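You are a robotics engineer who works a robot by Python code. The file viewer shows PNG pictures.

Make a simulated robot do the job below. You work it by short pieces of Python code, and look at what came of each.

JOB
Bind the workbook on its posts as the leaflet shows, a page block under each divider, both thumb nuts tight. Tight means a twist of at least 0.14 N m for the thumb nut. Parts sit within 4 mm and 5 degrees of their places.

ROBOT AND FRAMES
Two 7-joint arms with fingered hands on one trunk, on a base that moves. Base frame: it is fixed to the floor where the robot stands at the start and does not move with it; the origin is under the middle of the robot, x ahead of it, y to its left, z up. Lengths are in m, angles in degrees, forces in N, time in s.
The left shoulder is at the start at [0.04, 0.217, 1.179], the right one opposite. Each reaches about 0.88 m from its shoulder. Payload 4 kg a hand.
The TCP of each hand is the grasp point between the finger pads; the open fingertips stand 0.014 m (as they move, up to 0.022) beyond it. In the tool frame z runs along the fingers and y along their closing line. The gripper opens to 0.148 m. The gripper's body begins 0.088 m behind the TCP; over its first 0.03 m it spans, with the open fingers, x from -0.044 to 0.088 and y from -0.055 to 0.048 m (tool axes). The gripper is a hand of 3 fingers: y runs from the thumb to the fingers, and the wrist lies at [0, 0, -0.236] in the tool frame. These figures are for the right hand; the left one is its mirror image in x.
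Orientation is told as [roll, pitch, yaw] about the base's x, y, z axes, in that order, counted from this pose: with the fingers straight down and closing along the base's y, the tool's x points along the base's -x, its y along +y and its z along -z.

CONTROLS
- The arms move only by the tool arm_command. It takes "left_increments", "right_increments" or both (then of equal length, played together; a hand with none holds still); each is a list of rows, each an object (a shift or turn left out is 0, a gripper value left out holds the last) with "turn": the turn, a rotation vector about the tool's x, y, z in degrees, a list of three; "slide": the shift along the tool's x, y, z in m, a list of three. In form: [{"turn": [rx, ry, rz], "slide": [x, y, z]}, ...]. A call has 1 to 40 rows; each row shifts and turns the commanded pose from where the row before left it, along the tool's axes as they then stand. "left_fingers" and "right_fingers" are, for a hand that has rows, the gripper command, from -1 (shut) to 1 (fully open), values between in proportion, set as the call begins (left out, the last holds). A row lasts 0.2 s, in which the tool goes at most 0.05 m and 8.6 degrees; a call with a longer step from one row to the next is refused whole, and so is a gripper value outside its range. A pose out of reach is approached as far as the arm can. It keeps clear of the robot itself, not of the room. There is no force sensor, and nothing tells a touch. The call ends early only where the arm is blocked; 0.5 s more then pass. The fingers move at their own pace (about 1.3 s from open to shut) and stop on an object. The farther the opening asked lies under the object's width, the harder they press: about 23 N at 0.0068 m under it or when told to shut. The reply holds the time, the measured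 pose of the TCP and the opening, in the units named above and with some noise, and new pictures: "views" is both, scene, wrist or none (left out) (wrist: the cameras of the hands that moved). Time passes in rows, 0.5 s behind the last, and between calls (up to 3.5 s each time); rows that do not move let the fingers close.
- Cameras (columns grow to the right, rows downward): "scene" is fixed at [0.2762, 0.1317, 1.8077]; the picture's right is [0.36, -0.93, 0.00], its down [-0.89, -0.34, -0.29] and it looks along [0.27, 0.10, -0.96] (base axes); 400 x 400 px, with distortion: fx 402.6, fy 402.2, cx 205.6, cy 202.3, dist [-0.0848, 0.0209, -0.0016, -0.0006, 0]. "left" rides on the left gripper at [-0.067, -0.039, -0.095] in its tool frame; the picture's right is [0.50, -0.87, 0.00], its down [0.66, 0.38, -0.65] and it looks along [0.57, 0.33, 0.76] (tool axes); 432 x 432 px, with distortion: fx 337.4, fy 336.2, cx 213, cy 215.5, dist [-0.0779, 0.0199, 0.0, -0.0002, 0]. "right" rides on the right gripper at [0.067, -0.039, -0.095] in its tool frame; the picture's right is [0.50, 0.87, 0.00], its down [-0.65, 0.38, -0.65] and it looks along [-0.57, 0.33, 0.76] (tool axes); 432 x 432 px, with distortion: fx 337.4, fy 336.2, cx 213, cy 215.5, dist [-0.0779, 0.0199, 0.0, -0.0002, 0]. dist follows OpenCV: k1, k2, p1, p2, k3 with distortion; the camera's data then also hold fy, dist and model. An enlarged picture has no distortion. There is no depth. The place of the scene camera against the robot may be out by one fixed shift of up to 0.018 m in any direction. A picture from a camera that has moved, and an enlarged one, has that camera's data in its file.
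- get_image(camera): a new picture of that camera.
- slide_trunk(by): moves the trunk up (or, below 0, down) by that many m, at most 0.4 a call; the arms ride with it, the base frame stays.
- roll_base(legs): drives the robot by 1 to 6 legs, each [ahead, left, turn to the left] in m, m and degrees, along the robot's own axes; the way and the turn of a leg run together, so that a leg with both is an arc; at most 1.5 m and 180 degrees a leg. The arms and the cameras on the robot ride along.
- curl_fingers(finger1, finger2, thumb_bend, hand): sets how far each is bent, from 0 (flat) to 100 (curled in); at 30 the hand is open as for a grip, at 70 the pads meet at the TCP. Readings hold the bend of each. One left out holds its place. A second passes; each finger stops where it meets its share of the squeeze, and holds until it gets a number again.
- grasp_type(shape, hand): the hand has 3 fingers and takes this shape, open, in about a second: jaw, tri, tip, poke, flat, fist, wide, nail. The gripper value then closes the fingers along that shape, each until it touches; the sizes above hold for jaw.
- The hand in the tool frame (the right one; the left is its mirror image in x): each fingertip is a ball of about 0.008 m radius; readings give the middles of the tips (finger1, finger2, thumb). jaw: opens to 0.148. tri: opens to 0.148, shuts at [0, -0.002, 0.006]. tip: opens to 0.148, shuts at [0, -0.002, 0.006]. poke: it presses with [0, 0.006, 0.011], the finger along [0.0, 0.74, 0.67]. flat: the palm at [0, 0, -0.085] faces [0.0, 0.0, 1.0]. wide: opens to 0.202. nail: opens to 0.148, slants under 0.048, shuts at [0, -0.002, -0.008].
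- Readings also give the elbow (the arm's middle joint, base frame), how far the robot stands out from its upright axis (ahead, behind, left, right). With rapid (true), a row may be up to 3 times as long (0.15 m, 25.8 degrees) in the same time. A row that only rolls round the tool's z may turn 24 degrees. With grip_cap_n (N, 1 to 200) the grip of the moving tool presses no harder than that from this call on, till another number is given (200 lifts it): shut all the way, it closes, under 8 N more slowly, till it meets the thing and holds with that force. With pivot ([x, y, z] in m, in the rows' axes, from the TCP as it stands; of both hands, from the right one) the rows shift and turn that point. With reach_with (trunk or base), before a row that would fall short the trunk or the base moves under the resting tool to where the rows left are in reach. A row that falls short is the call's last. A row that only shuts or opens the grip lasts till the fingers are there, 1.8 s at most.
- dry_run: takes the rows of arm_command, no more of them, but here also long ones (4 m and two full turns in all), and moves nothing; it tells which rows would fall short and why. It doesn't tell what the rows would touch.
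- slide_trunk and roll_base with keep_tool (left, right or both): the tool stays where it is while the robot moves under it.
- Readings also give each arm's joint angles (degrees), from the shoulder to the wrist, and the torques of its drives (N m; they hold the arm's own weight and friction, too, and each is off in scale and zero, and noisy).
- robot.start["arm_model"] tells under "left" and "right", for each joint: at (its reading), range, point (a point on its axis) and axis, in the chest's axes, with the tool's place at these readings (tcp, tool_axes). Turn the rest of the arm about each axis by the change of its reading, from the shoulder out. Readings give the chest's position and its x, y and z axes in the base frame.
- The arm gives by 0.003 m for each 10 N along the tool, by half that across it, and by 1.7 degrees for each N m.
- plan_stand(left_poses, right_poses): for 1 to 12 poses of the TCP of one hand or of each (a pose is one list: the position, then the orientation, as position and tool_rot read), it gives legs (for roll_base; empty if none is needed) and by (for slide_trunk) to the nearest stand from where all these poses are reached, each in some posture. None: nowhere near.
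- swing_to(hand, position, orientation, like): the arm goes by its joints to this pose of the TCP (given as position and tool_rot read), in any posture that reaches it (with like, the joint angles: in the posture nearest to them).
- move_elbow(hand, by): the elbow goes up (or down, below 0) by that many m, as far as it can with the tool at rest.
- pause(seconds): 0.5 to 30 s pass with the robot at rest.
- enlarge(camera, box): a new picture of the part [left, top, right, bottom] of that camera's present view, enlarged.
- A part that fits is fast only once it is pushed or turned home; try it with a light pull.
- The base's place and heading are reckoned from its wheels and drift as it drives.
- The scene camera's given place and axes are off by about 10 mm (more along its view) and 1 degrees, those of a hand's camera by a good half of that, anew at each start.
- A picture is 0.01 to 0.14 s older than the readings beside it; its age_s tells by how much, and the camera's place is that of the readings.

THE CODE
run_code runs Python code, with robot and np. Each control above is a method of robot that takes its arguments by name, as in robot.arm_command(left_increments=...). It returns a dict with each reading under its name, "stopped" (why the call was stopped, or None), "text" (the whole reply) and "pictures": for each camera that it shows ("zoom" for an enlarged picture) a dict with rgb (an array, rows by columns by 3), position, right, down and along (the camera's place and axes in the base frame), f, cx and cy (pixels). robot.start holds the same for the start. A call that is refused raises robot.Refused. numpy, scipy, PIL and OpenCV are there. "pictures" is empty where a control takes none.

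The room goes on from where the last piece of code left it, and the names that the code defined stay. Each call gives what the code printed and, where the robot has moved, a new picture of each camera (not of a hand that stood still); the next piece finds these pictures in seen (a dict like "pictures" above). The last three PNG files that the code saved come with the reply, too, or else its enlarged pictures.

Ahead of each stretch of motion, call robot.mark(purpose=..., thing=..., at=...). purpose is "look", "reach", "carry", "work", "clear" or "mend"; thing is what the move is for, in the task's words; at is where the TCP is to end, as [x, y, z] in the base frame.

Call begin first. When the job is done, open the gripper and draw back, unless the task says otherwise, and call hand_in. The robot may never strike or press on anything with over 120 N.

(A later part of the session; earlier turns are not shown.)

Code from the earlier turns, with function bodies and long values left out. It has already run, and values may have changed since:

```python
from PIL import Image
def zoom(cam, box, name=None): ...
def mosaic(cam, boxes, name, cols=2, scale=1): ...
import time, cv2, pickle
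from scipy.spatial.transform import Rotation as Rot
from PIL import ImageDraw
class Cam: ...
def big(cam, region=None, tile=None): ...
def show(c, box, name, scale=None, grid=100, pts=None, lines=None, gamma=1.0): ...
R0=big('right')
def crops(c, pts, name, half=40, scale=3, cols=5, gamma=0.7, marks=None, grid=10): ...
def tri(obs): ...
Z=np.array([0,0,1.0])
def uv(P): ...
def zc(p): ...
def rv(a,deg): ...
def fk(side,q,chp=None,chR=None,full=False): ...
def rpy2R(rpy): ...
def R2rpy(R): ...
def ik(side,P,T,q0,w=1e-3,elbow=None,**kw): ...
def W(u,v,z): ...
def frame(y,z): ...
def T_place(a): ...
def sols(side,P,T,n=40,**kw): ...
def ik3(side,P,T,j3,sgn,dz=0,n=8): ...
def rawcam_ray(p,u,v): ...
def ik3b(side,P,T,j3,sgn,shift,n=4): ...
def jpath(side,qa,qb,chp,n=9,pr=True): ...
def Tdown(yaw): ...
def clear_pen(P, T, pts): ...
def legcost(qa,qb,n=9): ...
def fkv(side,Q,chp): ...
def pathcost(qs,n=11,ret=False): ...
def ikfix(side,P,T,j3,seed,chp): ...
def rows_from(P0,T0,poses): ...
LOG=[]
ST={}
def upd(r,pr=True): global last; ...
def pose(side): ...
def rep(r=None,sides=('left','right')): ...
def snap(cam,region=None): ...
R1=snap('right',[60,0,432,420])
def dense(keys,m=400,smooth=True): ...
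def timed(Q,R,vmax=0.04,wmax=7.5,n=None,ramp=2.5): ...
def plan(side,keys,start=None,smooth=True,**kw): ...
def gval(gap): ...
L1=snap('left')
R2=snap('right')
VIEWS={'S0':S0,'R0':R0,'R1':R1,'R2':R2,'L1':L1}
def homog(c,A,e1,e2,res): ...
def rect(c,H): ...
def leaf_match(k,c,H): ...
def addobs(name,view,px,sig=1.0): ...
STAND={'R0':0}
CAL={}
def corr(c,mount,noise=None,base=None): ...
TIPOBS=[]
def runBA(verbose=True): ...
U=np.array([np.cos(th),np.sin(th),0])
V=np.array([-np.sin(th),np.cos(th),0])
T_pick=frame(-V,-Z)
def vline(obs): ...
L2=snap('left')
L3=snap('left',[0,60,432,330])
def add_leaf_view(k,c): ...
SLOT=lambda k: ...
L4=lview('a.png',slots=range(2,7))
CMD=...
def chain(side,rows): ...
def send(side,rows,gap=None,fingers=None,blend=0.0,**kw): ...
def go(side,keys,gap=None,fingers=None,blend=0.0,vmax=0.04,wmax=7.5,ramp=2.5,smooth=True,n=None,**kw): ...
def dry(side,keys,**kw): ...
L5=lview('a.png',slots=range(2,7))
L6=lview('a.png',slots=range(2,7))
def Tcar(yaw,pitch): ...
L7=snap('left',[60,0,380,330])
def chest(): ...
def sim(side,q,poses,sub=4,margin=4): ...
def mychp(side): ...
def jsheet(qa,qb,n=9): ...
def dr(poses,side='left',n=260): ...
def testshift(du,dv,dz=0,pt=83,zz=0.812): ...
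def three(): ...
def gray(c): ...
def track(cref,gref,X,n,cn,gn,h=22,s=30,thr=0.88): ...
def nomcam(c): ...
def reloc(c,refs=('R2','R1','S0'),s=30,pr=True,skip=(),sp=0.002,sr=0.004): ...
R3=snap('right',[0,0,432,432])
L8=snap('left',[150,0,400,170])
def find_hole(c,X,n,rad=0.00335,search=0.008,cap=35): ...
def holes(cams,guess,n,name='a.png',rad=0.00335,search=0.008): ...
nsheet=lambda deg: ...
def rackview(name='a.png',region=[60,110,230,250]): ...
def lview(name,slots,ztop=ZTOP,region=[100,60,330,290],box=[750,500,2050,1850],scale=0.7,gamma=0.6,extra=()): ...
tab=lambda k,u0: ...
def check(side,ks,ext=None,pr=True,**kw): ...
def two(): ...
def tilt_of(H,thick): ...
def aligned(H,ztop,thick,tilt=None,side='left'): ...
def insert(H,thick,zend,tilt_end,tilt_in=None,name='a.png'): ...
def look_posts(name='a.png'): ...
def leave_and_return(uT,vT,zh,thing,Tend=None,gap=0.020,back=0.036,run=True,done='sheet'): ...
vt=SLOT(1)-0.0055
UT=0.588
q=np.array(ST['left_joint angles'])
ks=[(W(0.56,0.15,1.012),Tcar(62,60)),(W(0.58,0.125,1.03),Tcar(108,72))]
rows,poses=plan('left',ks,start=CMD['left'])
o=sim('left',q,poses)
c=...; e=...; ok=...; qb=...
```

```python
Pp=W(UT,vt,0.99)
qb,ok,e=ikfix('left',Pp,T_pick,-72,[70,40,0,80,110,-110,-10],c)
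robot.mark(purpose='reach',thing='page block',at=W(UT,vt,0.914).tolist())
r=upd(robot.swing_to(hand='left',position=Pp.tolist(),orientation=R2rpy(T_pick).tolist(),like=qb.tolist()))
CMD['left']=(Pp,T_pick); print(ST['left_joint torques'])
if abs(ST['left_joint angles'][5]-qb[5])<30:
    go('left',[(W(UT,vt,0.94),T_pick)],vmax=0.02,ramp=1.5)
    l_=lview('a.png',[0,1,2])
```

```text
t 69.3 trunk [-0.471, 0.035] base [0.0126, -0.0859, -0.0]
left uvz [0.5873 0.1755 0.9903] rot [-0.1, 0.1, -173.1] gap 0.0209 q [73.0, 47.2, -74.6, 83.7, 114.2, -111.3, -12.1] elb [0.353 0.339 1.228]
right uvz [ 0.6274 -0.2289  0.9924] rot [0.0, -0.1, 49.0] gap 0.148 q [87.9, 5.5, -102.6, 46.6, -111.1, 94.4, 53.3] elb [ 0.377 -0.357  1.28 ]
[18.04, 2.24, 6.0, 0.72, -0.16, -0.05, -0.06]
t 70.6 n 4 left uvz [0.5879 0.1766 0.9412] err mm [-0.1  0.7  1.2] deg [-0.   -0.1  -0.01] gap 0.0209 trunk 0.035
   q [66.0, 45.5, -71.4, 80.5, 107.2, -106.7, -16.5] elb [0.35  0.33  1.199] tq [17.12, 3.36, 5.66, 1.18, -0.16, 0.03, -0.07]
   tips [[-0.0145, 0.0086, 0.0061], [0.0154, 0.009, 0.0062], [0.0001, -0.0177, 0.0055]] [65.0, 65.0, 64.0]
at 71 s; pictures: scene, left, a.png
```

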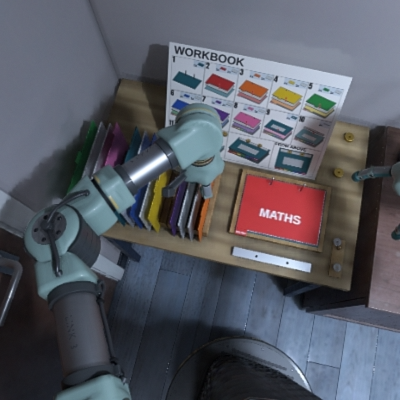

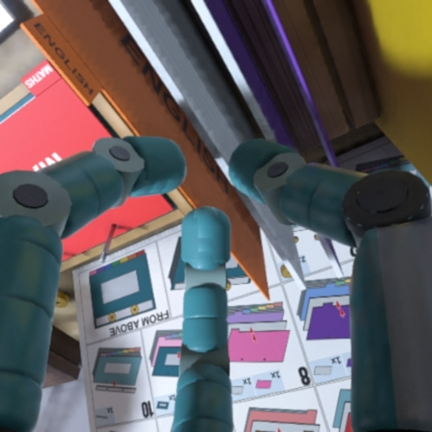

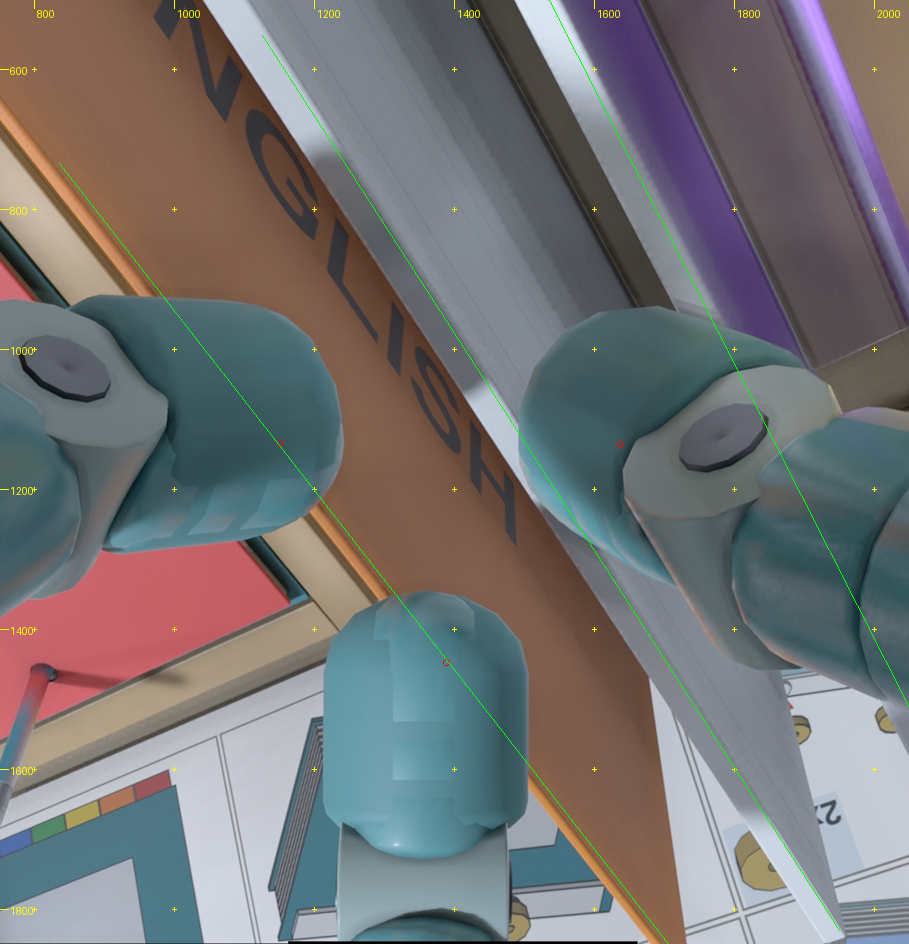

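```python
for c_ in [L1,L2,L3,L4,L5,L6,L7,L8,l_]:
    P=np.array(c_.st['left_position']); T=rpy2R(c_.st['left_tool_rot']); print(T.T@(c_.pos-P),np.round(np.degrees(Rot.from_matrix(T.T@c_.R).as_rotvec()),2))
for c_ in [R0,R1,R2,R3]:
    P=np.array(c_.st['right_position']); T=rpy2R(c_.st['right_tool_rot']); print(T.T@(c_.pos-P),np.round(np.degrees(Rot.from_matrix(T.T@c_.R).as_rotvec()),2))
```

```text
[-0.0674 -0.0401 -0.0937] [-37.09  21.39 -57.41]
[-0.0669 -0.0385 -0.0932] [-36.89  21.39 -57.27]
[-0.0673 -0.039  -0.0948] [-37.09  21.39 -57.34]
[-0.0686 -0.0392 -0.0948] [-36.91  21.4  -57.44]
[-0.0669 -0.0388 -0.0957] [-36.98  21.26 -57.32]
[-0.0678 -0.0399 -0.0944] [-37.09  21.17 -57.17]
[-0.0672 -0.0399 -0.0949] [-36.96  21.25 -57.32]
[-0.0672 -0.0375 -0.0967] [-36.95  21.34 -57.28]
[-0.067  -0.0375 -0.0946] [-36.86  21.25 -57.34]
[ 0.0686 -0.0386 -0.0927] [-36.97 -21.24  57.15]
[ 0.0685 -0.0392 -0.0949] [-37.09 -21.28  57.24]
[ 0.0684 -0.0379 -0.0953] [-36.99 -21.29  57.29]
[ 0.0674 -0.0362 -0.0962] [-37.2  -21.36  57.49]
at 71 s; pictures: none, as the robot has not moved
```

```python
NOM={'left':(np.array([-0.0675,-0.0388,-0.0947]),Rot.from_rotvec(np.radians([-37.0,21.3,-57.31])).as_matrix()),'right':(np.array([0.0675,-0.0388,-0.0947]),Rot.from_rotvec(np.radians([-37.0,-21.3,57.31])).as_matrix())}
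def cam_in_tool(side,m=None):
    m=CAL['mount'][side] if m is None else m; p,R=NOM[side]
    return Cam(p+R@m[:3],R@Rot.from_rotvec(m[3:6]).as_matrix(),2000*(1+m[6]),1400.,1400.)
def fuse(c):
    if c.cam=='scene' or getattr(c,'fused',False): return c
    P=np.array(c.st[c.cam+'_position']); T=rpy2R(c.st[c.cam+'_tool_rot']); p,R=NOM[c.cam]
    c.pos=(c.pos+P+T@p)/2; U_,_,Vt=np.linalg.svd(c.R+T@R); c.R=U_@Vt; c.fused=True; return c
def snap(cam,region=None):
    c=big(cam,region); c.st=dict(ST); c.cam=cam; return fuse(c)
L9=snap('left',[60,230,370,432])
for nm,c_,refs,st in [('L7',L7,('R1','S0'),1),('L8',L8,('R1','S0'),2),('L9',L9,('R1','S0'),2),('R3',R3,('R2','R1','S0'),2)]:
    co=reloc(fuse(c_),refs=refs); VIEWS[nm]=c_; STAND[nm]=st
    for n,p in co.matches.items():
        if n.startswith('lf'): addobs(n,nm,p,2.0)
for c_ in VIEWS.values(): fuse(c_)
import inspect
src=inspect.getsource(runBA) if False else None
_old=TIPOBS[:]
# express the fingertip ties through the fixed mount: give each tie a view whose stored tool pose matches its camera exactly
for v in {t[0] for t in TIPOBS}:
    c_=VIEWS[v]; p,R=NOM[c_.cam]; T=c_.R@R.T; c_.st=dict(c_.st); c_.st[c_.cam+'_position']=c_.pos-T@p; c_.st[c_.cam+'_tool_rot']=R2rpy(T)
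runBA()
PT=CAL['pts']; CM=CAL['cams']
for nm,o in dict(tipL=[('S0',(1805.5,1251)),('R0',(1018,1758)),('R2',(1562,1734.5))],tipR=[('S0',(1993.5,1291)),('R0',(652.5,1665)),('R2',(1444.5,1459))]).items():
    PT[nm]=tri([(CM[v],p) for v,p in o])[0]
for n in ['postL','postR','tipL','tipR','holeL','holeR','nut1','nut2','w1','w2','f0','f4','n4','f9','f14','f11t','tFL']: print(n,uv(PT[n]))
```

```text
left reloc 53 inl 52 med px 0.41 shift uvz mm [-0.3 -0.2 -0.5] deg [-0.03  0.13  0.03]
left reloc 23 inl 23 med px 0.47 shift uvz mm [-0.6 -2.1 -0.6] deg [-0.06 -0.    0.03]
left reloc 53 inl 53 med px 0.35 shift uvz mm [ 0.4  0.2 -1.4] deg [0.04 0.06 0.12]
right reloc 85 inl 85 med px 0.36 shift uvz mm [-1.5  0.7 -0.5] deg [-0.05  0.03 -0.12]
scene t mm [11.   8.4 18.8] deg [ 0.27 -0.41  1.12] f 0.0005 sd [1.2 1.4 2.3]
left t mm [ 3.   2.7 -1.7] deg [ 0.08 -0.28 -0.44] f 0.001 sd [0.3 0.6 0.8]
right t mm [-3.1  3.2 -0.1] deg [-0.7   0.04 -0.12] f -0.0001 sd [0.6 0.7 1.1]
S0 179 rms px 0.19 
R0 65 rms px 0.28 (array([-0. ,  0. ,  0.2]), array([ 0.02, -0.03, -0.01]))
R1 104 rms px 0.21 (array([-0.1,  0.4, -0.1]), array([ 0.02, -0.01,  0.04]))
R2 61 rms px 0.31 (array([ 0.5, -0.3, -0. ]), array([-0.01, -0.01,  0.03]))
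L1 53 rms px 0.3 (array([0.4, 0.1, 0.7]), array([-0.  ,  0.  , -0.01]))
L2 68 rms px 0.22 (array([-0.2, -0.2,  0. ]), array([ 0.02, -0.06, -0.03]))
L7 51 rms px 0.29 (array([-0.6, -0.1, -0.1]), array([-0.04,  0.07, -0.04]))
L8 23 rms px 0.29 (array([-0.2, -0.2, -0.1]), array([ 0.  ,  0.01, -0.03]))
L9 53 rms px 0.19 (array([ 0.2,  0.2, -0.4]), array([0.01, 0.04, 0.07]))
R3 80 rms px 0.24 (array([-0. ,  0.1, -0.2]), array([-0.03,  0.01, -0.05]))
base {0: array([-0.0008,  0.0011, -0.0001]), 2: array([-0.0001,  0.0012, -0.0009])}
postL [0.6733 0.0124 0.7818]
postR [ 0.6733 -0.0677  0.7818]
tipL [0.6733 0.0123 0.8334]
tipR [ 0.6734 -0.0677  0.8334]
holeL [0.4785 0.0119 0.7767]
holeR [ 0.4786 -0.068   0.7767]
nut1 [ 0.7526 -0.163   0.7739]
nut2 [ 0.8657 -0.1789  0.774 ]
w1 [ 0.563  -0.1867  0.7667]
w2 [ 0.4957 -0.1934  0.7757]
f0 [0.6908 0.1598 0.9163]
f4 [0.6907 0.2499 0.9161]
n4 [0.481  0.2493 0.9162]
f9 [0.6935 0.3625 0.9242]
f14 [0.6901 0.4749 0.9162]
f11t [0.6899 0.4075 0.9323]
tFL [0.9132 0.5013 0.7611]
at 71 s; pictures: 864_zoom.png, 865_zoom.png, 866_zoom.png
```

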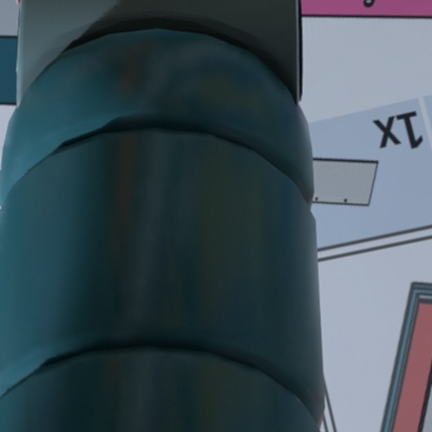

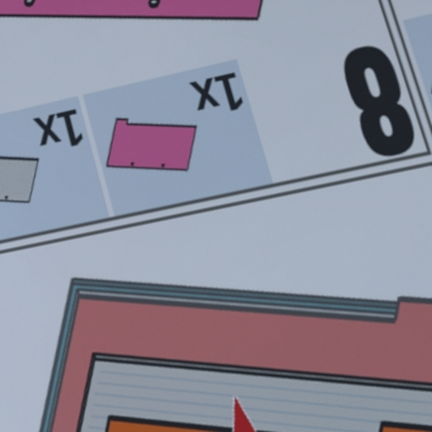

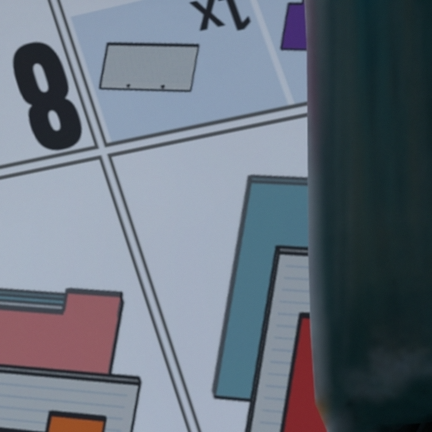

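```python
ZTOP=0.9162; SLOT=lambda k:0.1597+0.0225*k; UC=0.5858; VC=-0.0277; ZP=0.8359
BOFF=CAL['base'][2].copy()
POST=[np.array([*PT['tipL'][:2],ZP]),np.array([*PT['tipR'][:2],ZP])]; PM=(POST[0]+POST[1])/2
Pl=np.array([X for n,X in PT.items() if n.startswith('lf')]); LP0=Pl.mean(0); LN=np.linalg.svd(Pl-LP0)[2][2]
def true_tcp(co,side):
    k=cam_in_tool(side); T=co.R@k.R.T; return co.pos-T@k.pos,T
def hand_err(side='left',region=[130,240,370,420],refs=('L9','L2','R1','S0')):
    c_=snap(side,region); co=reloc(c_,refs=refs,pr=False); P,T=true_tcp(co,side)
    e=P-CMD[side][0]; print('true',uv(P),'true-cmd mm',np.round(uv(e)*1e3,1),'deg',np.round(np.degrees(uv(Rot.from_matrix(T@CMD[side][1].T).as_rotvec())),2),'pts',len(getattr(co,'matches',[])))
    return e,co
P,T=true_tcp(CM['L9'],'left'); e=P-CMD['left'][0]; print(uv(P),uv(e)*1e3)
def lview(name,slots,region=[100,60,330,290],box=[750,500,2050,1850],scale=0.6,gamma=0.6,extra=(),cam=None):
    c=snap('left',region); cl=nomcam(c) if cam is None else cam; k=cam_in_tool('left'); P=CMD['left'][0]; lines=[]
    for s in slots: lines.append([tuple(cl.proj(W(u,SLOT(s),ZTOP))) for u in (uv(P)[0]-0.04,0.6907)])
    for L in extra: lines.append([tuple(cl.proj(x)) for x in L])
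    show(c,box,name,scale=scale,grid=200,gamma=gamma,pts=[k.proj(np.array(t)) for t in ST['left_fingertips']],lines=lines)
    return c
tgt=W(UT,SLOT(1)-0.0052,0.9165)-e
go('left',[(tgt,T_pick)],vmax=0.006,ramp=1)
l_=lview('a.png',[0,1,2])
```

```text
[0.5885 0.1768 0.9407] [0.5137 0.925  0.6947]
t 72.1 n 6 left uvz [0.5875 0.1754 0.9176] err mm [-0.  -0.7  1.8] deg [-0.1  -0.1   0.09] gap 0.0209 trunk 0.035
   q [63.4, 44.6, -71.0, 79.0, 104.0, -103.7, -18.6] elb [0.347 0.327 1.186] tq [15.73, 3.21, 4.97, 1.4, 0.18, 0.3, -0.11]
   tips [[-0.0149, 0.0081, 0.005], [0.0145, 0.0077, 0.0049], [0.0001, -0.018, 0.005]] [65.0, 65.0, 64.0]
at 72 s; pictures: scene, left, a.png
```

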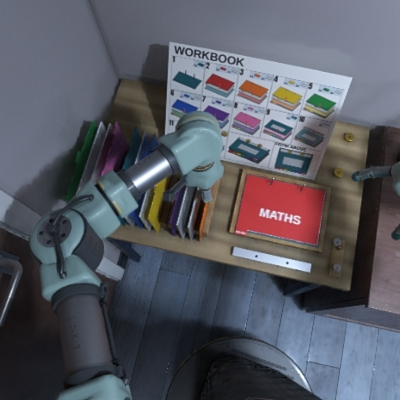

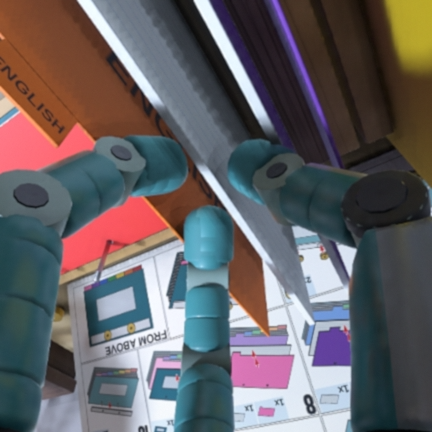

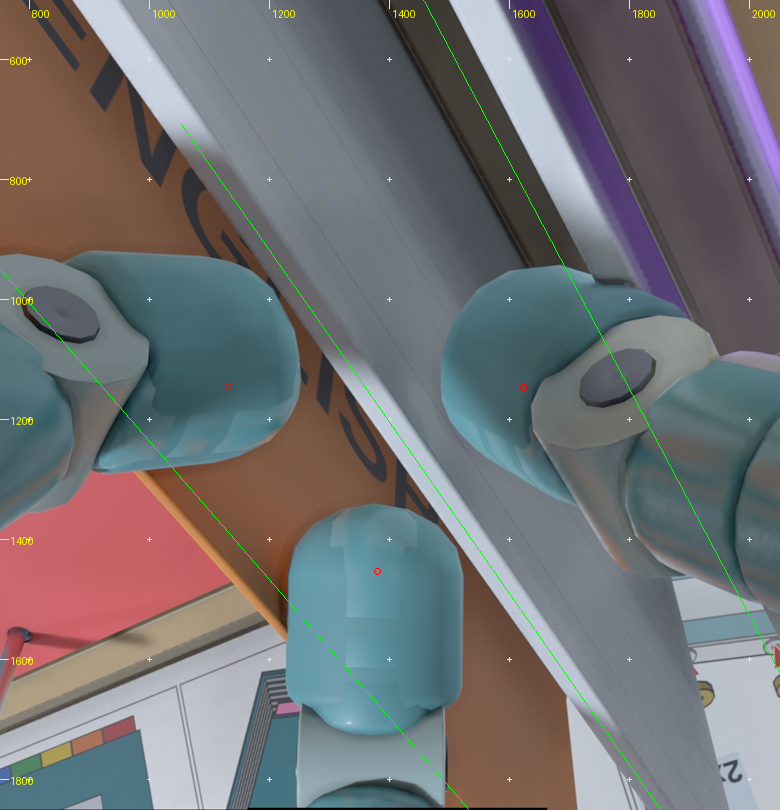

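```python
def pinch(dz=0.0025,dv=0.0015):
    P,T=CMD['left']; send('left',rows_from(P,T,[(P-Z*dz+V*dv,T)]*2),fingers=-1)
def carry_keys(u0,v0,zl,uh,vh,zh,T0=None):
    T0=T_pick if T0 is None else T0
    d=v0-vh
    return [(W(u0,v0,zl-0.05),T0),(W(u0-0.002,v0-0.004,zl),T0),
            (W(0.565,v0-0.28*d,zl),Tcar(30,14)),(W(0.545,vh+max(0.075,0.36*d),zl-0.055),Tcar(64,48)),
            (W(uh-0.003,vh+0.016,zh+0.065),Tcar(87,79)),(W(uh,vh,zh),Tcar(90,85))]
def show_sim(ks):
    rows,poses=plan('left',ks,start=CMD['left']); o=sim('left',ST['left_joint angles'],poses)
    for q,e in o[3::4]+[o[-1]]: print('    ',np.round(q).astype(int),np.round(e,2),'col',round(float(np.hypot(e[0]+0.003,e[1]+0.097)),3))
pinch()
u0,v0,z0=uv(CMD['left'][0])
ks=carry_keys(u0,v0,1.095,0.5415,VC+(UC-UT),0.866)
show_sim(ks)
ok=check('left',ks,ext=((-0.108,0.105),(0,0.147)))
```

```text
t 73.0 n 2 left uvz [0.5871 0.1765 0.9127] err mm [-0.4 -1.1 -0.6] deg [ 0.    0.   -0.01] gap 0.0034 trunk 0.035
   q [63.0, 44.6, -70.9, 78.7, 103.7, -103.3, -19.1] elb [0.346 0.327 1.184] tq [16.68, 3.94, 5.25, 2.02, -0.09, 0.09, 0.03]
   tips [[-0.007, 0.0052, 0.0069], [0.0091, 0.005, 0.0053], [0.0, -0.0133, 0.0068]] [69.0, 69.0, 68.0]
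     [  76   48  -73   84  119 -117   -9] [0.36 0.34 1.24] col 0.569
     [  86   45  -78   91  128 -129   -6] [0.38 0.33 1.29] col 0.569
     [  87   39  -83  107  120 -136   -6] [0.4  0.29 1.28] col 0.558
     [  81   33  -94  122  100 -146    0] [0.41 0.25 1.24] col 0.542
     [  69   27 -111  122   58 -147   -2] [0.4  0.22 1.16] col 0.513
     [  60   14 -135   93   29 -135    7] [0.38 0.15 1.1 ] col 0.455
     [  59   13 -136   91   28 -134    8] [0.37 0.15 1.09] col 0.449
25 every row is in reach | {'rack': -0.001, 'wall': 0.318, 'leaf': 0.027, 'rhand': 0.076}
at 73 s; pictures: scene, left
```

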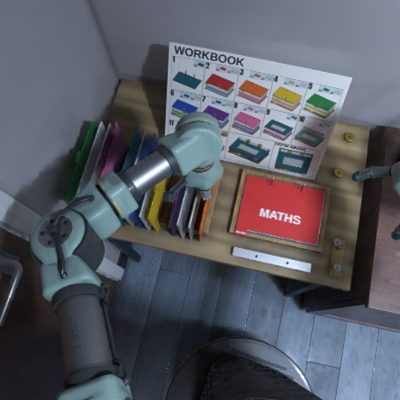

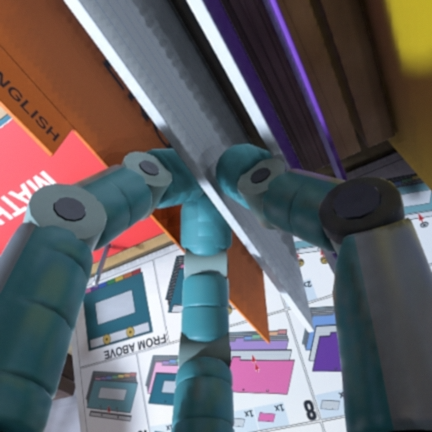

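```python
def carry_keys(u0,v0,zl,uh,vh,zh,T0=None,p=(26,58,83),y=(24,56,85)):
    T0=T_pick if T0 is None else T0
    d=v0-vh
    return [(W(u0,v0,zl-0.05),T0),(W(u0-0.001,v0-0.002,zl),T0),
            (W(0.575,v0-0.28*d,zl+0.002),Tcar(y[0],p[0])),(W(0.555,vh+max(0.075,0.38*d),zl-0.05),Tcar(y[1],p[1])),
            (W(uh-0.003,vh+0.016,zh+0.07),Tcar(y[2],p[2])),(W(uh,vh,zh),Tcar(90,85))]
for p,y in [((26,58,83),(24,56,85)),((34,68,85),(18,50,84))]:
    ks=carry_keys(u0,v0,1.095,0.5415,VC+(UC-UT),0.866,p=p,y=y); show_sim(ks); check('left',ks,ext=((-0.108,0.105),(0,0.147)))
```

```text
[  76   48  -73   84  119 -117   -9] [0.36 0.34 1.24] col 0.569
     [  88   44  -82   91  127 -131    0] [0.38 0.32 1.29] col 0.566
     [  92   34  -94  104  121 -141    8] [0.41 0.26 1.31] col 0.547
     [  89   25 -109  117  106 -151   20] [0.43 0.21 1.28] col 0.527
     [  82   14 -134  118   84 -160   35] [0.43 0.14 1.22] col 0.496
     [  63    9 -143   93   40 -140   18] [0.39 0.13 1.11] col 0.45
     [  62    9 -143   91   37 -138   17] [0.38 0.12 1.11] col 0.446
25 every row is in reach | {'rack': 0.011, 'wall': 0.3, 'leaf': 0.027, 'rhand': 0.071}
     [  76   48  -73   84  119 -117   -9] [0.36 0.34 1.24] col 0.569
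     [  90   43  -84   90  128 -132    4] [0.38 0.31 1.3 ] col 0.565
     [  96   30 -102   99  127 -143   18] [0.42 0.24 1.33] col 0.538
     [  95   18 -119  111  116 -151   33] [0.44 0.17 1.32] col 0.511
     [  89    5 -140  115  103 -160   49] [0.44 0.09 1.27] col 0.478
     [  70    4 -151   98   60 -150   35] [0.4  0.09 1.15] col 0.448
     [  66    4 -151   91   48 -141   27] [0.39 0.09 1.12] col 0.439
26 every row is in reach | {'rack': 0.016, 'wall': 0.289, 'leaf': 0.027, 'rhand': 0.071}
at 73 s; pictures: scene
```

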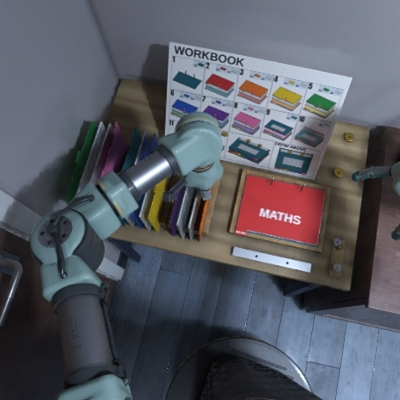

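```python
def carry_keys(u0,v0,zl,uh,vh,zh,T0=None,p=(8,34,74),y=(38,74,89),drop=0.04):
    T0=T_pick if T0 is None else T0
    d=v0-vh
    return [(W(u0,v0,zl-0.05),T0),(W(u0-0.001,v0-0.002,zl),T0),
            (W(0.58,v0-0.33*d,zl),Tcar(y[0],p[0])),(W(0.565,vh+max(0.06,0.3*d),zl-drop),Tcar(y[1],p[1])),
            (W(uh-0.002,vh+0.012,zh+0.07),Tcar(y[2],p[2])),(W(uh,vh,zh),Tcar(90,85))]
for p,y,dr_ in [((8,34,74),(38,74,89),0.05),((4,25,68),(45,85,90),0.05)]:
    ks=carry_keys(u0,v0,1.095,0.5415,VC+(UC-UT),0.866,p=p,y=y,drop=dr_); show_sim(ks); check('left',ks,ext=((-0.108,0.105),(0,0.147)))
ks=carry_keys(u0,v0,1.095,0.5415,VC+(UC-UT),0.866,drop=0.05)
print(dr(ks+[(W(0.543,VC,0.82),Tcar(90,81)),(W(0.507,VC,0.825),Tcar(90,81))]))
```

```text
[  76   48  -73   84  119 -117   -9] [0.36 0.34 1.24] col 0.569
     [  85   46  -75   88  128 -128  -12] [0.37 0.33 1.28] col 0.569
     [  83   40  -74   97  123 -132  -24] [0.39 0.3  1.27] col 0.558
     [  74   35  -74  114  101 -135  -31] [0.4  0.27 1.22] col 0.544
     [  58   33  -84  125   57 -132  -36] [0.37 0.26 1.13] col 0.515
     [  49   25 -111  102    6 -120  -24] [0.34 0.22 1.06] col 0.465
     [  46   21 -113   91    0 -119  -19] [0.33 0.2  1.05] col 0.444
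26 every row is in reach | {'rack': -0.012, 'wall': 0.334, 'leaf': 0.027, 'rhand': 0.07}
     [  76   48  -73   84  119 -117   -9] [0.36 0.34 1.24] col 0.569
     [  84   46  -74   87  129 -128  -15] [0.37 0.33 1.28] col 0.57
     [  82   41  -71   92  128 -132  -33] [0.39 0.3  1.26] col 0.56
     [  72   37  -65  108  109 -132  -47] [0.39 0.28 1.21] col 0.547
     [  54   34  -66  124   69 -128  -55] [0.36 0.27 1.12] col 0.514
     [  42   30  -91  113    6 -110  -48] [0.31 0.25 1.05] col 0.47
     [  37   24  -98   91  -15 -107  -33] [0.29 0.22 1.02] col 0.429
27 every row is in reach | {'rack': -0.015, 'wall': 0.332, 'leaf': 0.027, 'rhand': 0.078}
every row is in reach
at 73 s; pictures: scene
```

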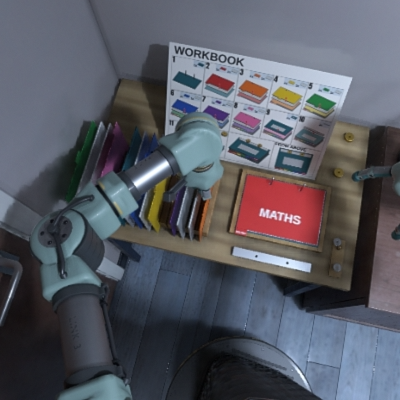

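```python
def carry_keys(u0,v0,zl,uh,vh,zh,T0=None):
    T0=T_pick if T0 is None else T0
    d=v0-vh
    return [(W(u0,v0,zl-0.05),T0),(W(u0-0.001,v0-0.002,zl),T0),
            (W(0.58,v0-0.42*(d-0.05),zl+0.002),Tcar(42,6)),(W(0.565,vh+0.05,zl-0.02),Tcar(80,32)),
            (W(uh,vh+0.012,zh+0.08),Tcar(90,70)),(W(uh,vh,zh),Tcar(90,85))]
def hole_guess(xc,zh,droop):
    P,T=CMD['left']; return [P+T@np.array([xc+s*0.04,-0.004+zh*np.sin(np.radians(droop)),zh]) for s in (-1,1)]
def two():
    s=snap('scene',[250,145,317,212]); rr=snap('right',[150,170,290,320]); return nomcam(s),reloc(rr,pr=False,refs=('R3','R2','R1','S0'))
ks=carry_keys(u0,v0,1.095,0.5415,VC+(UC-UT),0.866); show_sim(ks)
if check('left',ks,ext=((-0.108,0.105),(0,0.147))):
    robot.mark(purpose='carry',thing='page block',at=W(0.543,VC,0.82).tolist())
    go('left',ks)
    Sc,Rc_=two(); H=holes([Sc,Rc_],hole_guess(UC-UT,0.131,3),nsheet(8),search=0.009); print('tilt',tilt_of(H,0.0036))
```

```text
[  76   48  -73   84  119 -116   -9] [0.36 0.34 1.24] col 0.569
     [  85   46  -75   87  129 -128  -13] [0.37 0.33 1.28] col 0.57
     [  83   41  -72   93  127 -132  -29] [0.39 0.3  1.27] col 0.56
     [  77   36  -71  110  110 -134  -35] [0.4  0.28 1.24] col 0.549
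     [  63   33  -73  125   77 -136  -41] [0.38 0.26 1.16] col 0.526
     [  50   30 -101  114   13 -117  -37] [0.34 0.25 1.08] col 0.485
     [  43   22 -108   91   -6 -114  -24] [0.31 0.21 1.04] col 0.439
27 every row is in reach | {'rack': 0.016, 'wall': 0.33, 'leaf': 0.027, 'rhand': 0.057}
t 79.6 n 27 left uvz [ 0.5403 -0.0302  0.8653] err mm [-1.2 -0.3 -0.7] deg [-0.1   0.1   0.09] gap 0.0027 trunk 0.035
   q [40.8, 22.7, -104.9, 90.3, -8.9, -111.9, -26.6] elb [0.3   0.21  1.033] tq [13.72, 1.17, 3.43, 3.02, -1.19, -0.76, 0.0]
   tips [[-0.0044, 0.004, 0.0049], [0.005, 0.0042, 0.0049], [0.0004, -0.0099, 0.006]] [71.0, 71.0, 69.0]
  hole [0.6711 0.0132 0.8525] res mm [0.01 0.01] score [0.9, 0.86]
  hole [ 0.6722 -0.0669  0.852 ] res mm [0.03 0.03] score [0.9, 0.84]
  off post uvz mm [-2.23  0.89 16.64]
  off post uvz mm [-1.2   0.88 16.11]
tilt 7.681062780534335
at 80 s; pictures: scene, left, a.png
```

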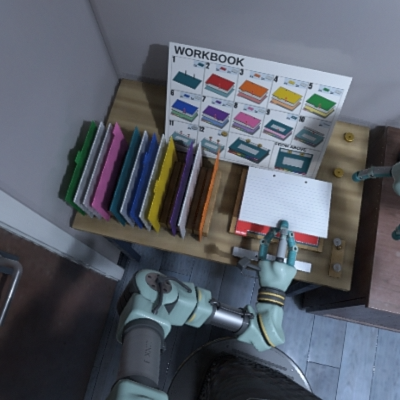

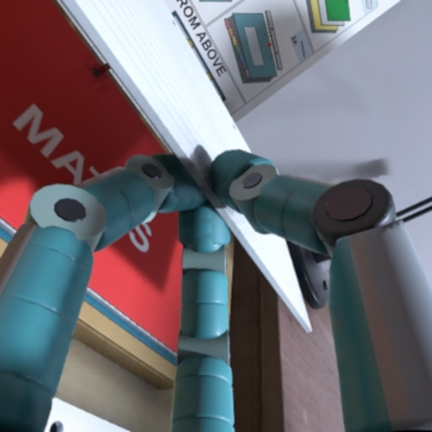

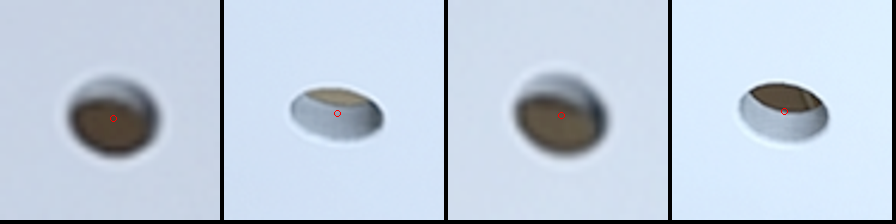

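```python
STACK=0.7818+0.0036+0.0016
def insert(H,thick,name='a.png',gapz=0.006,tcpz=None):
    t0=tilt_of(H,thick); zend=STACK+thick+gapz
    want=max(0.8215,STACK+0.029) if tcpz is None else tcpz
    tl=np.arange(4,13.01,0.25); te=tl[np.argmin([abs(aligned(H,zend,thick,t)[0][2]-want) for t in tl])]
    tin=float(np.clip(t0,6,10))
    zmid=max(0.827,zend+0.002)
    ks=[aligned(H,ZP+0.0025+thick,thick,tin),aligned(H,zmid,thick,tin),aligned(H,zend,thick,te)]
    print('end TCP',uv(ks[-1][0]),'tilt',te,np.round(R2rpy(ks[-1][1]),1))
    r1,p1=plan('left',ks[:1],start=CMD['left'],vmax=0.008,ramp=1)
    r2,p2=plan('left',ks[1:2],start=ks[0],vmax=0.0045,ramp=0.5)
    r3,p3=plan('left',ks[2:],start=ks[1],vmax=0.011,ramp=1)
    t=robot.dry_run(left_increments=r1+r2+r3)['text'].split('\n')[0]
    if 'every row' not in t: print(t); return
    send('left',r1+r2+r3)
    look_posts(name)
insert(H,0.0036)
```

```text
end TCP [ 0.5452 -0.029   0.8212] tilt 12.5 [-80.2   0.4  96.2]
t 82.0 n 10 left uvz [ 0.5433 -0.0299  0.8222] err mm [-1.9 -0.9  1. ] deg [ 0.04 -0.22 -0.3 ] gap 0.003 trunk 0.035
   q [41.1, 21.0, -108.1, 84.1, -7.7, -105.4, -24.4] elb [0.302 0.197 1.03 ] tq [14.73, 0.46, 3.91, 2.16, -0.75, -0.51, -0.09]
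   tips [[-0.0053, 0.0046, 0.0049], [0.0053, 0.0046, 0.0045], [-0.0013, -0.009, 0.0048]] [71.0, 71.0, 68.0]
at 82 s; pictures: scene, left, a.png
```

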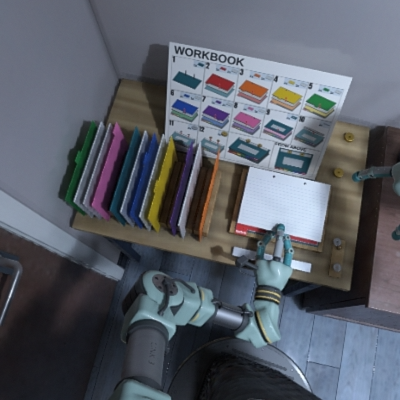

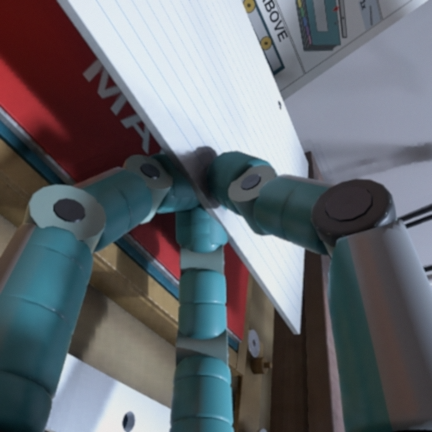

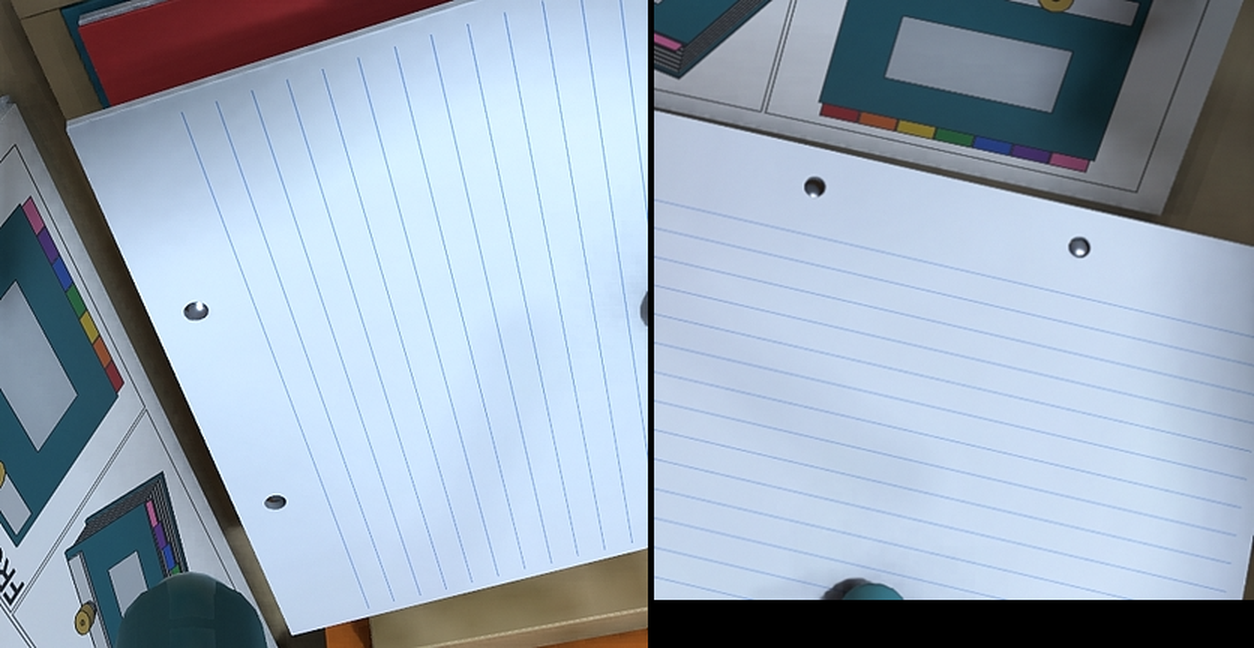

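```python
Sc,Rc_=two(); H=holes([Sc,Rc_],[p+Z*0.003 for p in POST],nsheet(-6),search=0.004); print('tilt',tilt_of(H,0.0036))
P,T=CMD['left']; print([T.T@(h-P) for h in H])
l_=snap('left',[100,0,330,290]); show(l_,[750,50,2050,1850],'b.png',scale=0.6,gamma=1.2,grid=200)
print(LOG[-1]['t'])
```

```text
hole [0.6746 0.012  0.837 ] res mm [0.03 0.03] score [0.89, 0.81]
  hole [ 0.6745 -0.068   0.8339] res mm [0.04 0.04] score [0.91, 0.81]
  off post uvz mm [ 1.26 -0.34  1.12]
  off post uvz mm [ 1.09 -0.26 -2.02]
tilt -4.626517831274689
[array([-0.0425, -0.0379,  0.1243]), array([ 0.0375, -0.0343,  0.1258])]
82.0
at 82 s; pictures: a.png, b.png
```

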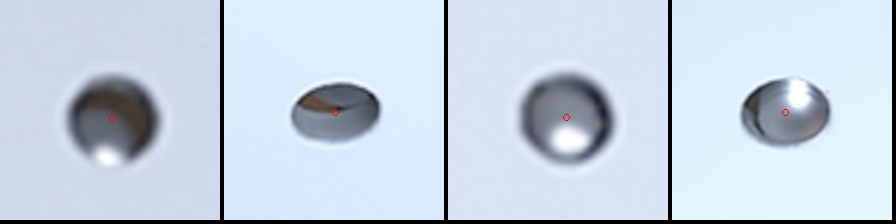

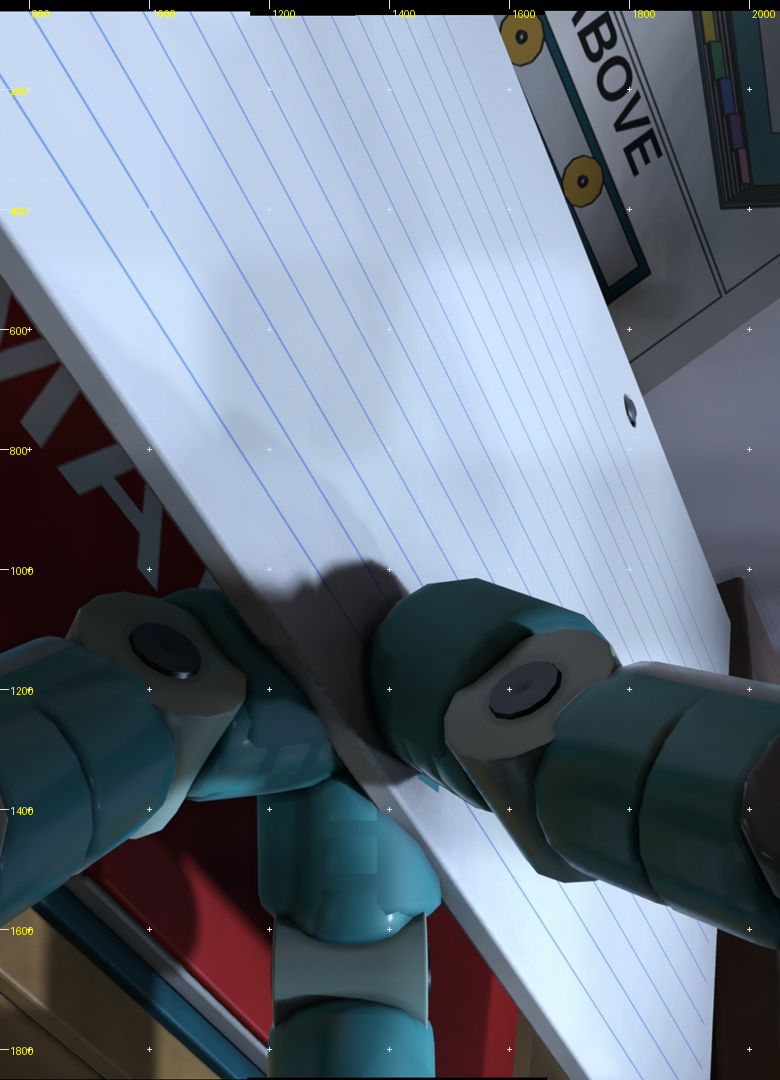

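```python
robot.mark(purpose='mend',thing='page block',at=(CMD['left'][0]-U*0.0015).tolist())
P,T=CMD['left']
send('left',rows_from(P,T,[(P-U*0.0015+V*0.0003,T)]*2))
look_posts('a.png')
```

```text
t 82.5 n 2 left uvz [ 0.5426 -0.0285  0.8217] err mm [-1.1  0.2  0.5] deg [ 0.14 -0.22 -0.2 ] gap 0.003 trunk 0.035
   q [41.1, 21.0, -108.1, 84.0, -7.7, -105.4, -24.4] elb [0.301 0.197 1.029] tq [12.75, 0.5, 4.02, 2.49, -0.76, -0.63, -0.02]
   tips [[-0.0053, 0.0046, 0.0049], [0.0053, 0.0046, 0.0045], [-0.0013, -0.009, 0.0048]] [71.0, 71.0, 68.0]
at 82 s; pictures: scene, a.png
```

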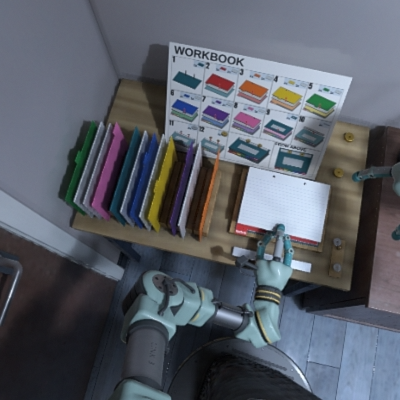

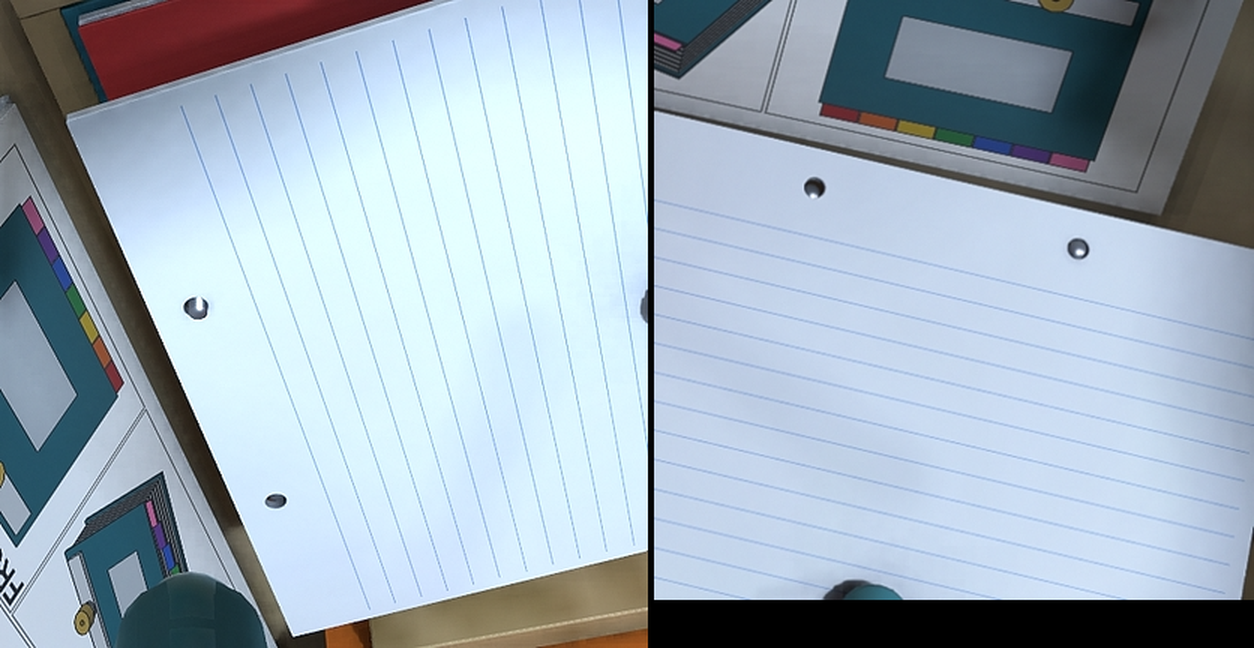

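```python
Sc,Rc_=two(); H=holes([Sc,Rc_],[p+Z*0.0 for p in POST],nsheet(-5),search=0.004); print('tilt',tilt_of(H,0.0036))
e,co=hand_err(region=[200,0,400,120],refs=('L8','R1','S0'))
```

```text
hole [0.6744 0.0119 0.8366] res mm [0.11 0.11] score [0.89, 0.8]
  hole [ 0.6746 -0.0681  0.8321] res mm [0.07 0.07] score [0.83, 0.49]
  off post uvz mm [ 1.06 -0.39  0.74]
  off post uvz mm [ 1.16 -0.33 -3.83]
tilt -4.1030510760137044
true [ 0.5427 -0.0289  0.8224] true-cmd mm [-1.  -0.2  1.2] deg [ 0.16 -0.12 -0.17] pts 10
at 82 s; pictures: a.png
```

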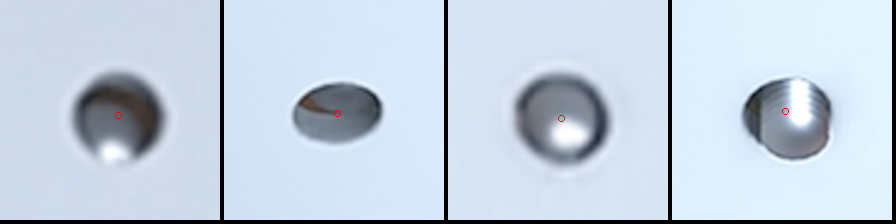

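```python
P,T=CMD['left']
send('left',rows_from(P,T,[(P-U*0.0018+V*0.0002,T)]*2))
look_posts('a.png')
```

```text
t 83.0 n 2 left uvz [ 0.5425 -0.0282  0.8218] err mm [0.6 0.4 0.6] deg [ 0.15  0.18 -0.11] gap 0.0031 trunk 0.035
   q [41.0, 21.1, -107.9, 84.5, -7.6, -105.5, -24.6] elb [0.298 0.199 1.033] tq [11.8, 0.61, 3.63, 3.51, -0.93, -0.95, -0.11]
   tips [[-0.0043, 0.0039, 0.0047], [0.0052, 0.0038, 0.0053], [-0.0013, -0.009, 0.0048]] [71.0, 71.0, 68.0]
at 83 s; pictures: scene, a.png
```

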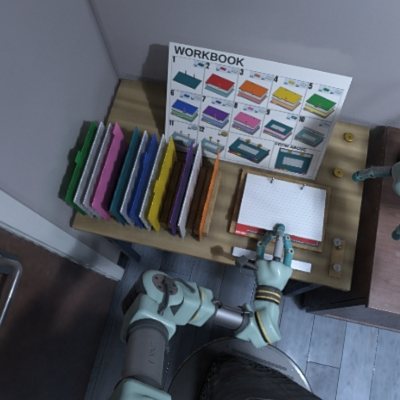

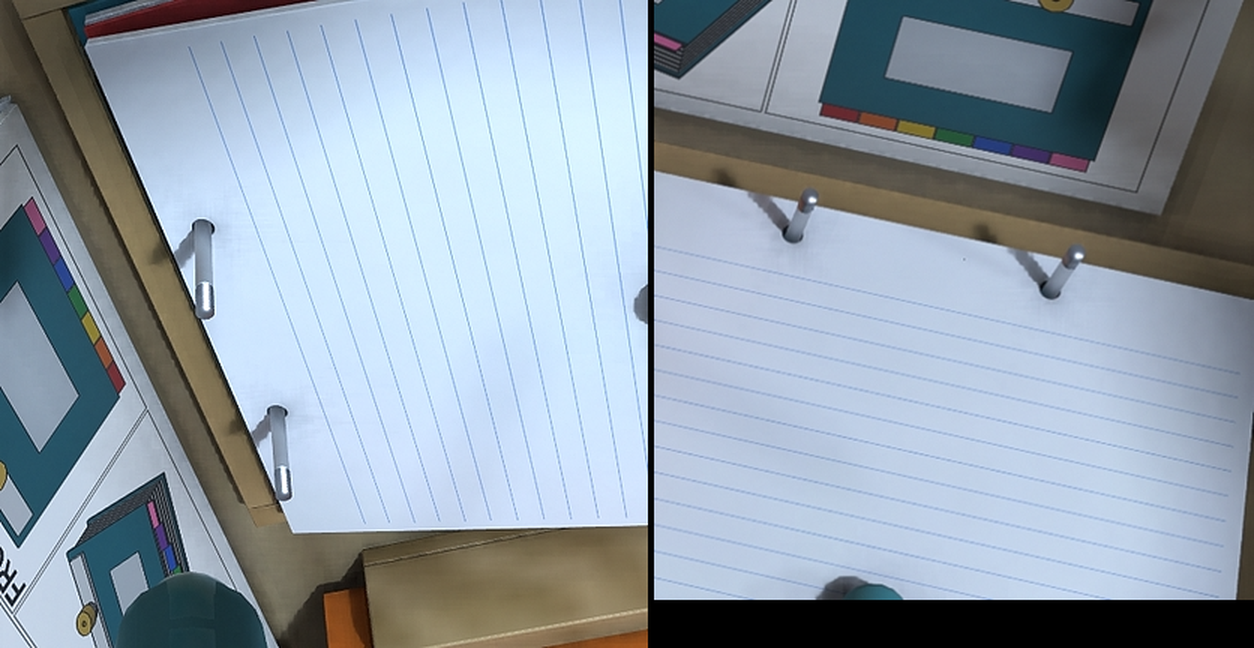

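```python
def rackview(name='a.png',region=[60,110,230,200],vr=(0.50,0.135),ur=(0.705,0.56),res=0.00025):
    s=snap('scene',region); c=nomcam(s); u0,u1=ur; v0,v1=vr
    Hh=homog(c,W(u0,v0,ZTOP),-V,-U,res); sz=(int((v0-v1)/res),int((u0-u1)/res))
    im=cv2.warpPerspective(s.img,Hh,sz,flags=cv2.INTER_CUBIC|cv2.WARP_INVERSE_MAP)
    im=Image.fromarray((255*(im/255.)**0.7).astype(np.uint8)); d=ImageDraw.Draw(im)
    for k in range(15):
        x=(v0-SLOT(k))/res
        for y in ((u0-0.6907)/res,(u0-UC)/res):
            d.line([(x,y-12),(x,y+12)],fill=(0,255,0))
            for m in (-0.004,-0.002,0.002,0.004): d.line([(x+m/res,y-3),(x+m/res,y+3)],fill=(0,255,0))
        d.text((x-4,5),str(k),fill=(255,255,0))
    im.save(name); return im
rackview()
def return_keys(P1,uT,vT,zh,Tend):
    u1,v1,z1=uv(P1); d=vT-v1
    return [(W(u1+0.008,v1+0.015,max(0.905,z1+0.055)),Tcar(90,72)),
        (W(0.555,v1+min(0.06,0.35*d),0.975),Tcar(76,36)),
        (W((0.555+uT)/2+0.005,vT-0.35*d,0.995),Tcar(36,8)),
        (W(uT,vT,zh+0.03),Tend),(W(uT,vT,zh),Tend)]
def leave_and_return(uT,vT,zh,thing,Tend=None,gap=0.020,back=0.033,run=True,done='sheet',zpick=0.912):
    Tend=T_pick if Tend is None else Tend
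    P,T=CMD['left']
    r1=[{'slide':[0,0,z]} for z in (-0.001,-0.006,-0.009,-0.010,-(back-0.026))]
    P1=P-back*T[:,2]
    r2,poses=plan('left',return_keys(P1,uT,vT,zh,Tend),start=(P1,T),ramp=2)
    extra=rows_from(*poses[-1],[(W(uT,vT,zpick),Tend),(W(uT,vT,1.10),Tend)])
    t=robot.dry_run(left_increments=r1+r2+extra)['text'].split('\n')[0]; print(len(r1+r2),t)
    o=sim('left',ST['left_joint angles'],[(P1,T)]+poses); E=np.array([e for _,e in o])
    print('   elbow max v',E[:,1].max().round(3),'min column dist',np.hypot(E[:,0]+0.003,E[:,1]+0.097).min().round(3),'end q',np.round(o[-1][0]))
    if run and 'every row' in t:
        robot.mark(purpose='clear',thing=done,at=P1.tolist())
        r=send('left',r1,gap=gap)
        if r['stopped']: return False
        robot.mark(purpose='reach',thing=thing,at=W(uT,vT,zpick).tolist())
        r=send('left',r2)
        return not r['stopped']
    return False
leave_and_return(UC,SLOT(0)-0.007,0.945,'orange divider',run=False)
```

```text
27 every row is in reach
   elbow max v 0.315 min column dist 0.424 end q [  59.   41.  -59.   82.  106. -118.  -10.]
at 83 s; pictures: scene, a.png
```

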